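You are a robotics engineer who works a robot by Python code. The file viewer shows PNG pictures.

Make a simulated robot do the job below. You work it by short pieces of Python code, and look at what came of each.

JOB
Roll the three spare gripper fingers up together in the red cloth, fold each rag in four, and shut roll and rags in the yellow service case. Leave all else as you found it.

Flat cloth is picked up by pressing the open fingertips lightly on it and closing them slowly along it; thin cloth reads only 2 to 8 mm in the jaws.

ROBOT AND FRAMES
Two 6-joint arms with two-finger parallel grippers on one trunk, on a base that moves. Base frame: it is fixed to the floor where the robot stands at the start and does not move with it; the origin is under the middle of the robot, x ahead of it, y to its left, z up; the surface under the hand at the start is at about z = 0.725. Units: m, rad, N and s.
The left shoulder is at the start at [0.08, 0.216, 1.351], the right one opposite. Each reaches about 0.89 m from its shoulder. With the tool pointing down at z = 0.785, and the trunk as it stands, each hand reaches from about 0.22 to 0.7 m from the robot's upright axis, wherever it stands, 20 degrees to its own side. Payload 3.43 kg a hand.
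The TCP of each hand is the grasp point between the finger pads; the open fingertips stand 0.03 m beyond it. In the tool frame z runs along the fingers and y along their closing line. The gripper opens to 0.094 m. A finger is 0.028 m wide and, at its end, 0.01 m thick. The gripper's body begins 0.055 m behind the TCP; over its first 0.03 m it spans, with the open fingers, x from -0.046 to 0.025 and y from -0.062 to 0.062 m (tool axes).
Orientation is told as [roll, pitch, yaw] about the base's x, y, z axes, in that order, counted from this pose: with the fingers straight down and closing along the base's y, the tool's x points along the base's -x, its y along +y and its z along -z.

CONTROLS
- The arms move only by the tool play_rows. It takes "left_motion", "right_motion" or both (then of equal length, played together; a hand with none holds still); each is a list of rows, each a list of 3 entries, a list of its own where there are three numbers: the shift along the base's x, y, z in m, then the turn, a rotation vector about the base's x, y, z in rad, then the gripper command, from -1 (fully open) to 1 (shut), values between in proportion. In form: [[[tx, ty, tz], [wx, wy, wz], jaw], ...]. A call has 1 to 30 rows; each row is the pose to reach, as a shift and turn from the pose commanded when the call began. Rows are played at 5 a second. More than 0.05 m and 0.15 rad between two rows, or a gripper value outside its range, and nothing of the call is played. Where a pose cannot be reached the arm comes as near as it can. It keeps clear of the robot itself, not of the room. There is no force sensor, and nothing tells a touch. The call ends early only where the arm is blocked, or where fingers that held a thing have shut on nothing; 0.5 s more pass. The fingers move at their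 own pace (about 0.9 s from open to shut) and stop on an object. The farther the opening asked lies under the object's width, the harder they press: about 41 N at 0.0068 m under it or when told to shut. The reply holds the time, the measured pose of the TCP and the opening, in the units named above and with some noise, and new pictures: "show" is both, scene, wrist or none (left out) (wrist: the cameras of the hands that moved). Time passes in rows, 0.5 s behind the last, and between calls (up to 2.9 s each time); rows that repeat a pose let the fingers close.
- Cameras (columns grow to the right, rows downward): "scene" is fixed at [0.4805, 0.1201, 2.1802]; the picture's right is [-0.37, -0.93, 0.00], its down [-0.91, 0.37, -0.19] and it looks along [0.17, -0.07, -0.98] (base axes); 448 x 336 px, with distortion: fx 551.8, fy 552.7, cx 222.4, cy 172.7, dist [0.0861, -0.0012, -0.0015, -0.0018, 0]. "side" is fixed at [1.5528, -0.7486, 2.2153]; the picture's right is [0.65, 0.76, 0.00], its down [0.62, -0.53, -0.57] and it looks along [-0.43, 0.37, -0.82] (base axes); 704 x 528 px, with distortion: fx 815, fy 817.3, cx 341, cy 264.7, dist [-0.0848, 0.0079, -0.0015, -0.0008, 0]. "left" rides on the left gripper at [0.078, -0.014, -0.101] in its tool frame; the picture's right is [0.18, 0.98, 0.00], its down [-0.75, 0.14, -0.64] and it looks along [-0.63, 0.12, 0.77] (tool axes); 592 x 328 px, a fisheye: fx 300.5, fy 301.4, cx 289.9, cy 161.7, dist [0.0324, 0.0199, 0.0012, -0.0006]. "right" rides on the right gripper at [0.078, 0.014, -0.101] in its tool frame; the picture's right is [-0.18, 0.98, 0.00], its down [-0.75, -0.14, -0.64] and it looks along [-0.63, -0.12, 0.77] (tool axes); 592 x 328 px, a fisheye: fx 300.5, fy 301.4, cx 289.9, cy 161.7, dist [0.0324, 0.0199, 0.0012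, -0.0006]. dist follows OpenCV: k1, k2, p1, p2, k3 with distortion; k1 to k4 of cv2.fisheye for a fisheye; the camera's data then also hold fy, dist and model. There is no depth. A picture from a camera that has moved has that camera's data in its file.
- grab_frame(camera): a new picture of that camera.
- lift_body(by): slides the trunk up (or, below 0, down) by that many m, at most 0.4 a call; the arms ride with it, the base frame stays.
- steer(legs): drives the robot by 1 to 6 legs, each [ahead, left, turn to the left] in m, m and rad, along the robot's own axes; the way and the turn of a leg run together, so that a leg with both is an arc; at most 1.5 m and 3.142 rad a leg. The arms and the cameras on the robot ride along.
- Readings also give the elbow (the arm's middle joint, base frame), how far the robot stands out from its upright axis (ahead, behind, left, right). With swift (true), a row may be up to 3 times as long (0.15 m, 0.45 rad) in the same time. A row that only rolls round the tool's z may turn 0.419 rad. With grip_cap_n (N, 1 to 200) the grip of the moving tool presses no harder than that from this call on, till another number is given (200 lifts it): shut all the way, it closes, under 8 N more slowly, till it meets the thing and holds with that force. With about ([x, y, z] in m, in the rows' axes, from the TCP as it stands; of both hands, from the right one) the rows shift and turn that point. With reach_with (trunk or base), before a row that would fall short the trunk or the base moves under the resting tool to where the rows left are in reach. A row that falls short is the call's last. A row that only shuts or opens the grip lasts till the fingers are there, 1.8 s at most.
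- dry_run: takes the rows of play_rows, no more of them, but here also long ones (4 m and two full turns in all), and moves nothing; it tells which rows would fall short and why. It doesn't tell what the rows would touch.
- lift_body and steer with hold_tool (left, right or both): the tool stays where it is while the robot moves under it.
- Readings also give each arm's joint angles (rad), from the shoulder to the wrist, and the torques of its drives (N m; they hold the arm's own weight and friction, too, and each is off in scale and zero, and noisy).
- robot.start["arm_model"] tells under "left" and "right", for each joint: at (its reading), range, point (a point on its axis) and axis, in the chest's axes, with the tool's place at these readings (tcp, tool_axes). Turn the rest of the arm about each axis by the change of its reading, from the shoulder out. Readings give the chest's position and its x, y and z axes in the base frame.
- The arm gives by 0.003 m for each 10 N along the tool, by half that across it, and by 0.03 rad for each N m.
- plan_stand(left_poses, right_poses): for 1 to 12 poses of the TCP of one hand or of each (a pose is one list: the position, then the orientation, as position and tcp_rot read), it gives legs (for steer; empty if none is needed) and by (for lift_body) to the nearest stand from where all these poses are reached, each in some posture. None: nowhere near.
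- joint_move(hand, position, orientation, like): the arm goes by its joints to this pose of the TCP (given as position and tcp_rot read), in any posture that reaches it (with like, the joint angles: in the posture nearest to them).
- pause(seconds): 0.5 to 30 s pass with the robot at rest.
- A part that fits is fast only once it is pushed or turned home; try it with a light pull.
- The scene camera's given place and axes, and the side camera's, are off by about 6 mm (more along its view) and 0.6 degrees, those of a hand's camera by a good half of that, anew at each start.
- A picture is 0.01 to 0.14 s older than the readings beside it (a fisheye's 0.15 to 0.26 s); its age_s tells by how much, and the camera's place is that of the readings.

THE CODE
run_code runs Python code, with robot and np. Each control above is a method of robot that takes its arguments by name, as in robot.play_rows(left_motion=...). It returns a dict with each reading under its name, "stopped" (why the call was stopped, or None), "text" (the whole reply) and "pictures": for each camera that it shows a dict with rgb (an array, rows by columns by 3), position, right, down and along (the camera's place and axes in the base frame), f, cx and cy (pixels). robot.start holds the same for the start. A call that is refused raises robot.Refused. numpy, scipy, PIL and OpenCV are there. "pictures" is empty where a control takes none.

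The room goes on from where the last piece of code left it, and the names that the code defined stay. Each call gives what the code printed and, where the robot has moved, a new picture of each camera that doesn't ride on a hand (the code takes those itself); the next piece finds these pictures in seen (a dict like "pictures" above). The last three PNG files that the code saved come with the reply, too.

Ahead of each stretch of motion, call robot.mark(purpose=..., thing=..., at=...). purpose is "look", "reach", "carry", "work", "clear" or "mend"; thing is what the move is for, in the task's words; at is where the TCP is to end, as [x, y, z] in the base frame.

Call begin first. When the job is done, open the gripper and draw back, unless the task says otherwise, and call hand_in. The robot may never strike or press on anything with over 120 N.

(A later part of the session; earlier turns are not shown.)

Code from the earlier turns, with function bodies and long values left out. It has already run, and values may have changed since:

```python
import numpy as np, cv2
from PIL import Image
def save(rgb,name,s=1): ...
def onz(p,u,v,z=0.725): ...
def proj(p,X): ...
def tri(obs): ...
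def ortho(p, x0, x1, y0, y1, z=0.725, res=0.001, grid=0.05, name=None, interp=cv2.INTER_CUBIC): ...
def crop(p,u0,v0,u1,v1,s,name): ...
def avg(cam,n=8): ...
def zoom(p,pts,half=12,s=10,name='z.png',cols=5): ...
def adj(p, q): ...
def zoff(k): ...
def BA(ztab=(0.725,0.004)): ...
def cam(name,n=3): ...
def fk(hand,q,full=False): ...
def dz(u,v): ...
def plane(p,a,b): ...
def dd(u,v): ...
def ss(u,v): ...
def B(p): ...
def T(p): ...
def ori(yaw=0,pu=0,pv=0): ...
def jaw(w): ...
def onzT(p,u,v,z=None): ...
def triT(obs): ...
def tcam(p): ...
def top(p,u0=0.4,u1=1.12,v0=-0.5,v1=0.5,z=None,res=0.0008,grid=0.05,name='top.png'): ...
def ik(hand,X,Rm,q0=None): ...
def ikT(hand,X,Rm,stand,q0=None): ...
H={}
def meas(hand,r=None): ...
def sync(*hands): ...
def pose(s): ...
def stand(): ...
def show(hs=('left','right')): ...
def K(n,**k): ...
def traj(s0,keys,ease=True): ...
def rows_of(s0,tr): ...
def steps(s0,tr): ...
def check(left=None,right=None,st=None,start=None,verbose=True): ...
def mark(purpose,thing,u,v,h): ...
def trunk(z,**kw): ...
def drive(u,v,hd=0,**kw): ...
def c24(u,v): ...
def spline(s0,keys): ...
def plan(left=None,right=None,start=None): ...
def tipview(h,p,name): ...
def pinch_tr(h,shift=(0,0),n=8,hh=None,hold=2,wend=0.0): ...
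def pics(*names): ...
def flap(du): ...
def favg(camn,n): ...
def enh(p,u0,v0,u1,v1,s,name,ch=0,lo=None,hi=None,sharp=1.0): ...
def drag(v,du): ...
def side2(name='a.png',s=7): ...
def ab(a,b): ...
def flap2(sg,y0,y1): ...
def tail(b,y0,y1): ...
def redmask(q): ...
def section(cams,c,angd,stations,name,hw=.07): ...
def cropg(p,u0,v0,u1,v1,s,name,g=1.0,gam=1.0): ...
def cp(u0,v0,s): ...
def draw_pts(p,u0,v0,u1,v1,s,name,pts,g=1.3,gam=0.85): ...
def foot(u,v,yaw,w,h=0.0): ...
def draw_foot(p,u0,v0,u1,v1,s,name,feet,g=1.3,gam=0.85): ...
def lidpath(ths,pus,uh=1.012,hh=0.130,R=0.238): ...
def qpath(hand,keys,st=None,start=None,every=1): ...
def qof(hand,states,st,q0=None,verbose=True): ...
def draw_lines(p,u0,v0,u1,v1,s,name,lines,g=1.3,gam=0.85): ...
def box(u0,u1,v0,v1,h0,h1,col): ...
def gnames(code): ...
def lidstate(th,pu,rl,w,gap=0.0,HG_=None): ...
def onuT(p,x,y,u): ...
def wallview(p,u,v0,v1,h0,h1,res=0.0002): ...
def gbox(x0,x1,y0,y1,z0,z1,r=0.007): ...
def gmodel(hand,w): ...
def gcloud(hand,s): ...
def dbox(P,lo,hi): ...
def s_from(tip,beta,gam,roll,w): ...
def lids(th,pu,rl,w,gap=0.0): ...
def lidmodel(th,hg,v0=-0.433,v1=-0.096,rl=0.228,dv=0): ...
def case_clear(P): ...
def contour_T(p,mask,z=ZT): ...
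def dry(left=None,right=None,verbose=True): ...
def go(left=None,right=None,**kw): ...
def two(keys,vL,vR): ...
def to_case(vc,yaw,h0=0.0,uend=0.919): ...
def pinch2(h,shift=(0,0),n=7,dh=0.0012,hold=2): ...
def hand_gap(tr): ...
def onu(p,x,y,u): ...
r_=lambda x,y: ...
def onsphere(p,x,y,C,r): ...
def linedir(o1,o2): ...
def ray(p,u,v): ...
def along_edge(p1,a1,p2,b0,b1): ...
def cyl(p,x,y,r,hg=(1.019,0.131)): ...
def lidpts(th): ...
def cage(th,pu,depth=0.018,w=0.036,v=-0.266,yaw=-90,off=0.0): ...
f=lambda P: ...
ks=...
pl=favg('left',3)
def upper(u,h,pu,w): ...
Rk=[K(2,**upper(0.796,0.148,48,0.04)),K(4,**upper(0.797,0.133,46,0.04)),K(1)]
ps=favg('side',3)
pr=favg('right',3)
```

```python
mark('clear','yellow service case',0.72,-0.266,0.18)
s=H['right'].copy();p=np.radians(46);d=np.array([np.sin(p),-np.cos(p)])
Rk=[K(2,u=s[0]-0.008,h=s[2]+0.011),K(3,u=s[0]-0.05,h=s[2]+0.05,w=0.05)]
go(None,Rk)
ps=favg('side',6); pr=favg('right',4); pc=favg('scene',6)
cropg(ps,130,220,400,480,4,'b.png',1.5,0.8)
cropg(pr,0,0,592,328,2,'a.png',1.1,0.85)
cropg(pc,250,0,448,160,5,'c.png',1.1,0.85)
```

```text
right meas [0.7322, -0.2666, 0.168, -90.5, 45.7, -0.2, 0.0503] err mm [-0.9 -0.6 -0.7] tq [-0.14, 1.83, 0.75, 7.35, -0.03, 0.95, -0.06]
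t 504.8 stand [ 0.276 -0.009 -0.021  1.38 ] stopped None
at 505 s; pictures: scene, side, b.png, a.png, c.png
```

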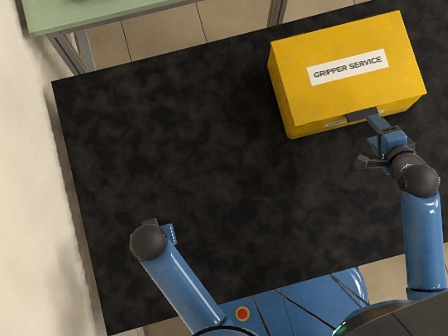

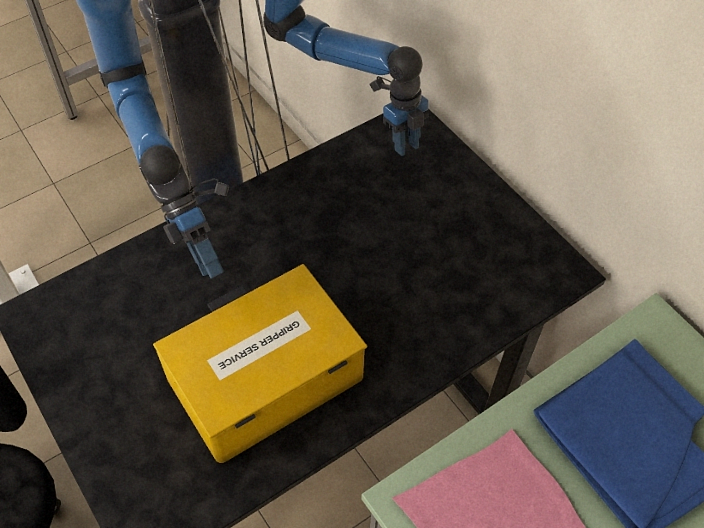

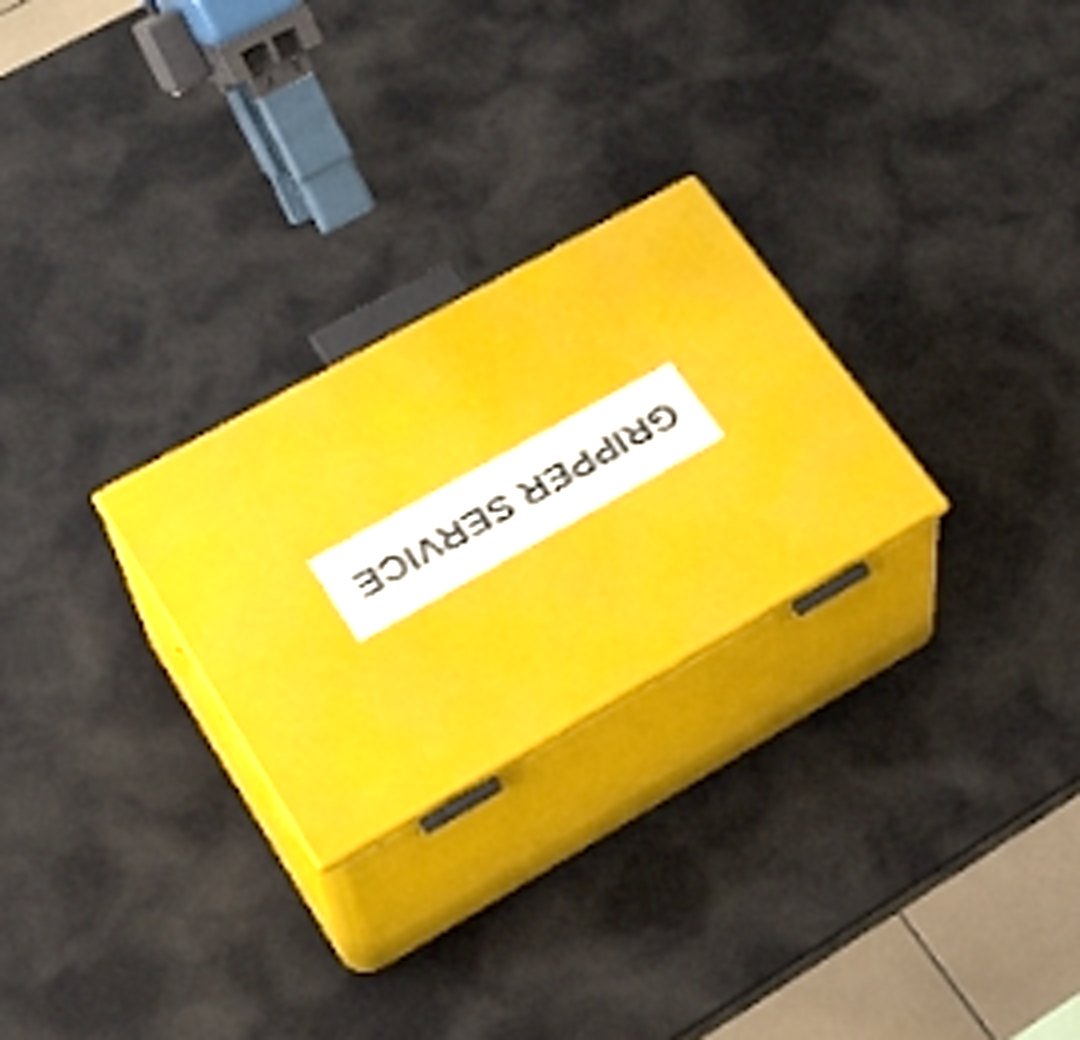

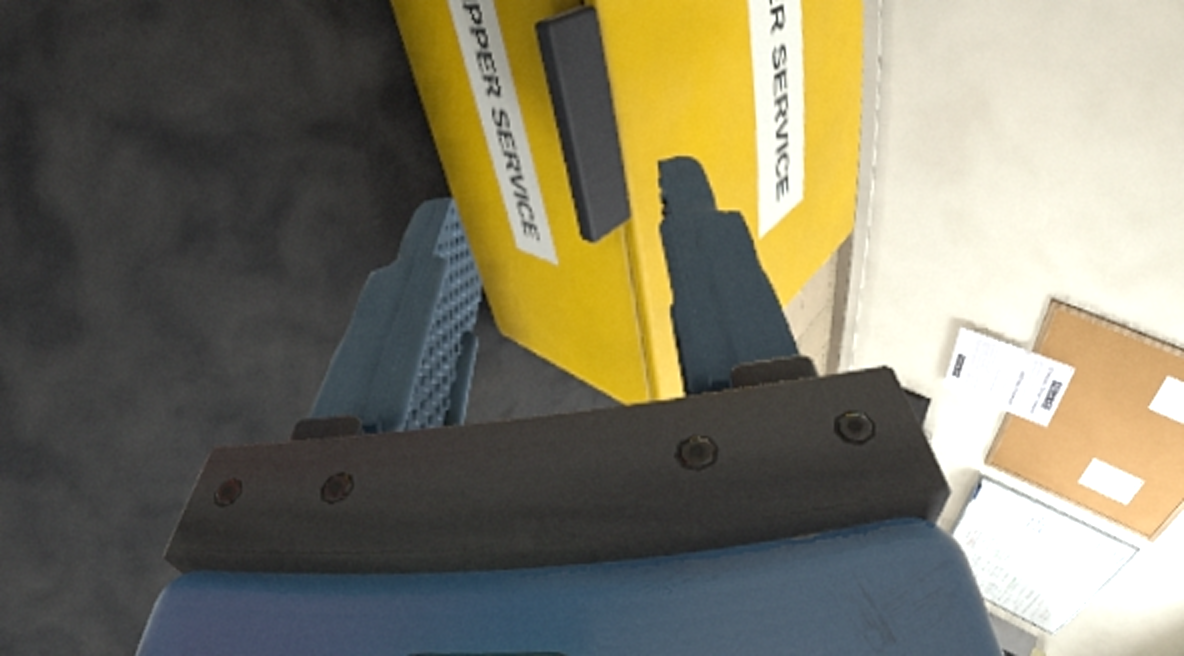

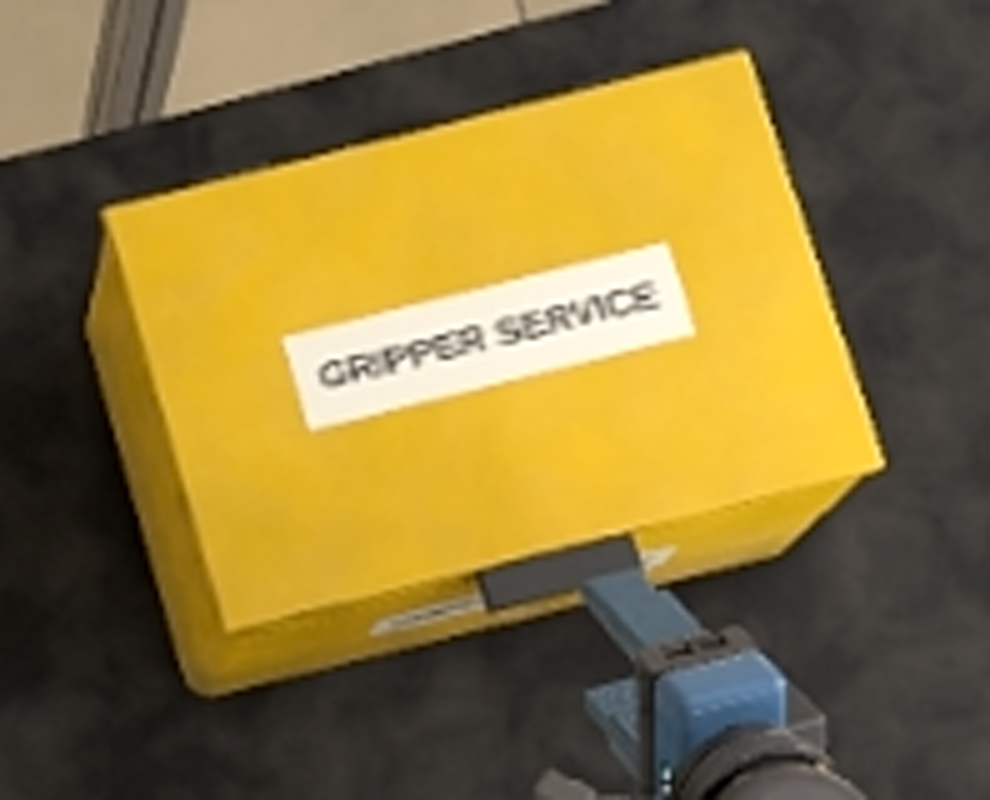

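```python
mark('clear','yellow service case',0.65,-0.27,0.21)
Rk=[K(4,u=0.645,v=-0.27,h=0.205,pu=28,w=0.09)]
Lk=[K(4,h=0.14,pu=10,w=0.09)]
check(Lk,Rk)
go(Lk,Rk)
ps=favg('side',4); pc=favg('scene',4)
s0=np.asarray(robot.start['pictures']['side']['rgb']);c0=np.asarray(robot.start['pictures']['scene']['rgb'])
Image.fromarray(np.hstack([s0,ps['rgb']])).save('a.png')
Image.fromarray(np.hstack([c0,pc['rgb']])).resize((1792,672),Image.BICUBIC).save('b.png')
bl=(0.5*s0.astype(float)+0.5*ps['rgb'])[230:480,130:400]
Image.fromarray(np.clip(bl*1.3,0,255).astype(np.uint8)).resize((1080,1000),Image.BICUBIC).save('c.png')
```

```text
left rows 4 step 0.016 0.012 unreach [] 0.0 elbowq 2.08..2.21 wristq -1.76 roll -0.37..-0.37 elbow zmin 1.02 vmax 0.18
right rows 4 step 0.028 0.095 unreach [] 0.0 elbowq 2.24..2.44 wristq -1.54 roll 1.35..1.35 elbow zmin 1.03 vmax -0.20
left meas [0.6203, 0.3002, 0.1396, 0.2, 9.9, -0.1, 0.0897] err mm [-0.5  0.2 -0.4] tq [0.02, 3.4, 0.13, 7.16, 0.07, 0.08, -0.04]
right meas [0.6445, -0.2703, 0.2042, -90.5, 28.1, -0.0, 0.09] err mm [-0.5 -0.3 -0.8] tq [-0.08, 0.12, 0.81, 6.98, -0.09, 0.48, -0.08]
t 506.0 stand [ 0.276 -0.009 -0.027  1.38 ] stopped None
at 506 s; pictures: scene, side, a.png, b.png, c.png
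```

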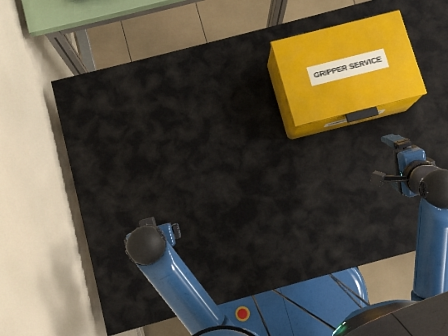

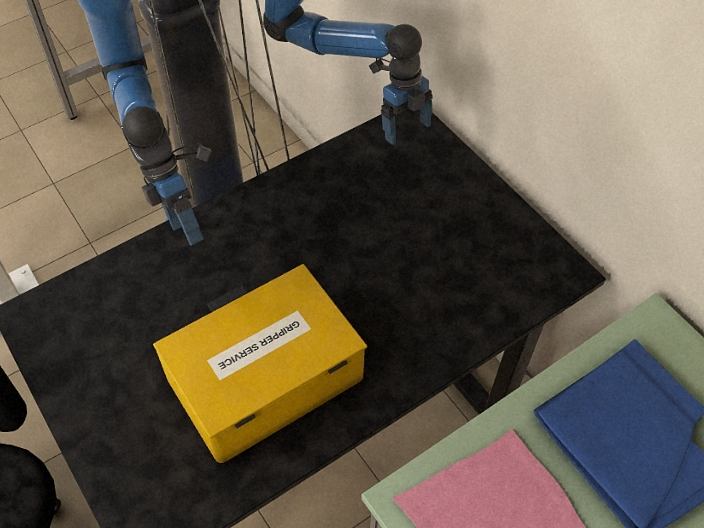

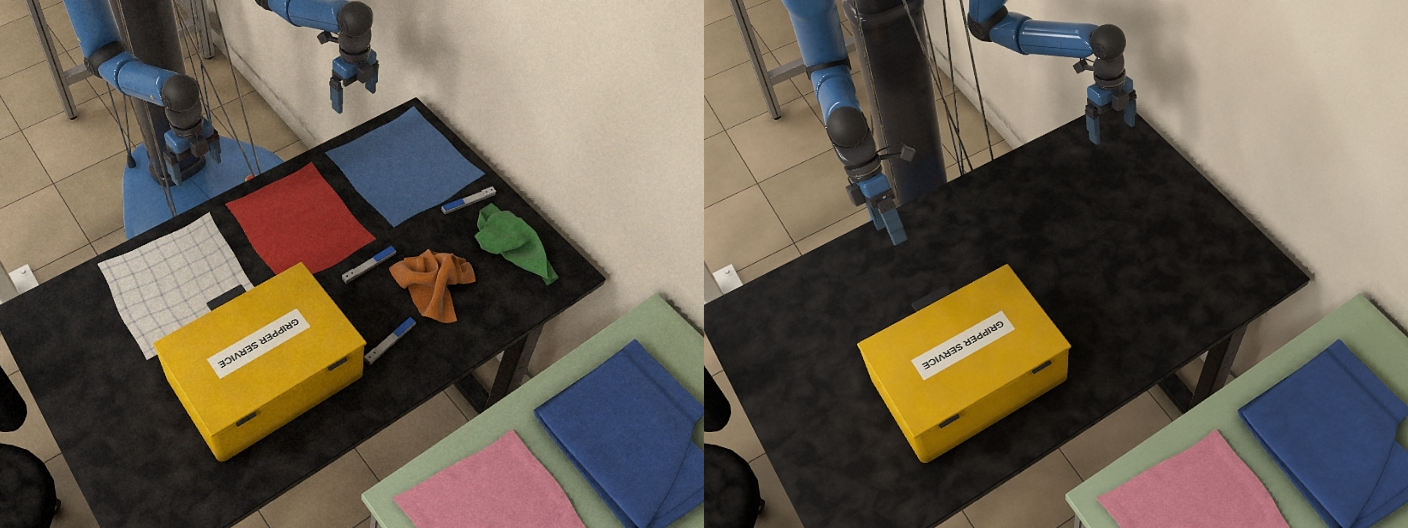

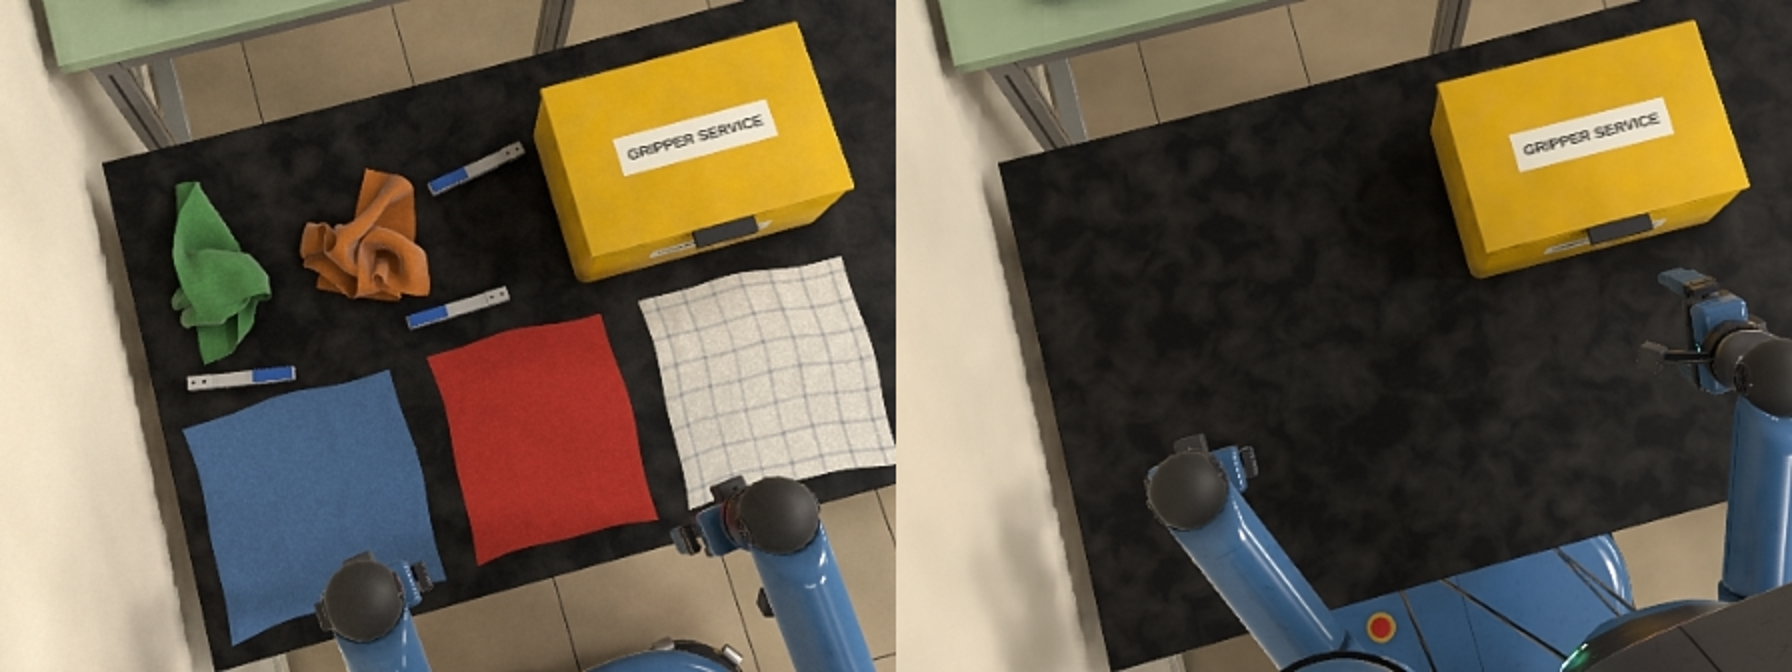

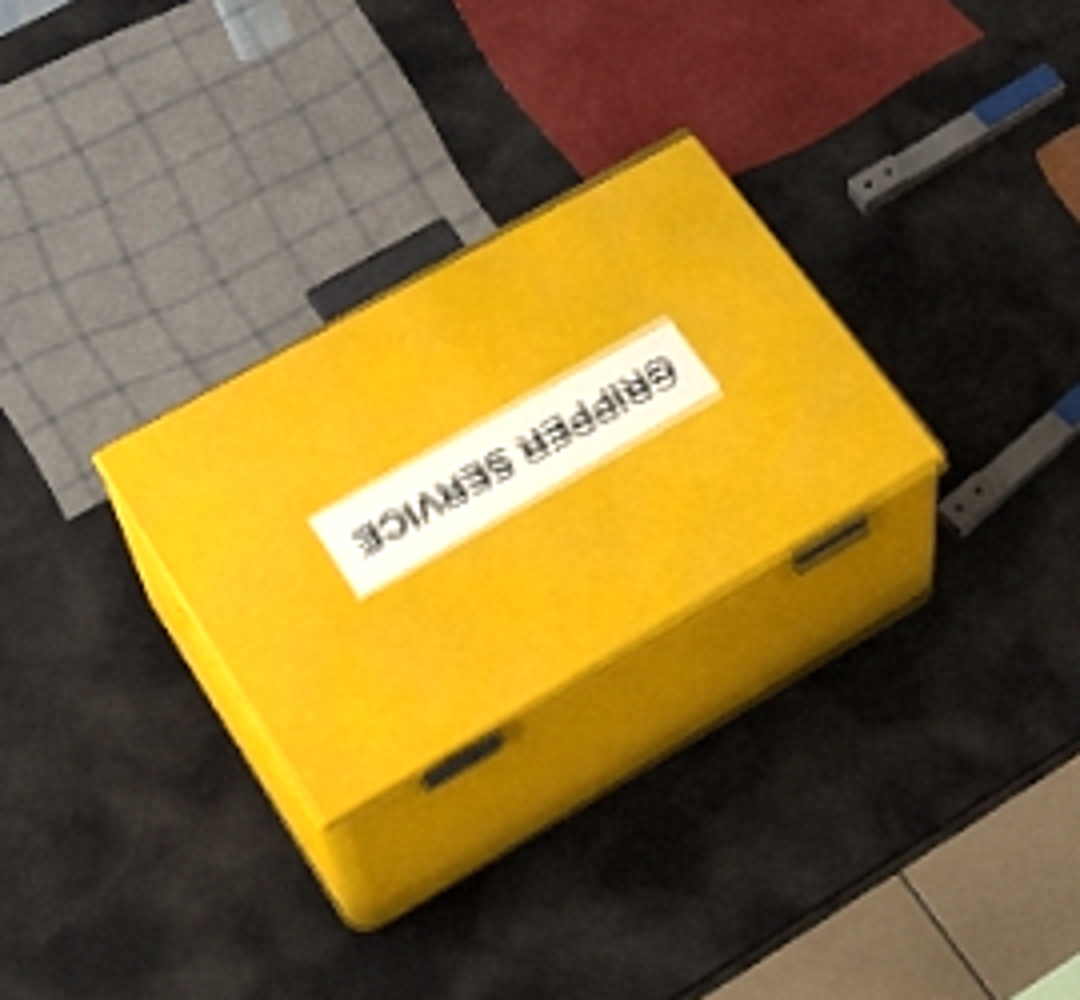

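Request:
hand_in()

```text
Handed in.
```

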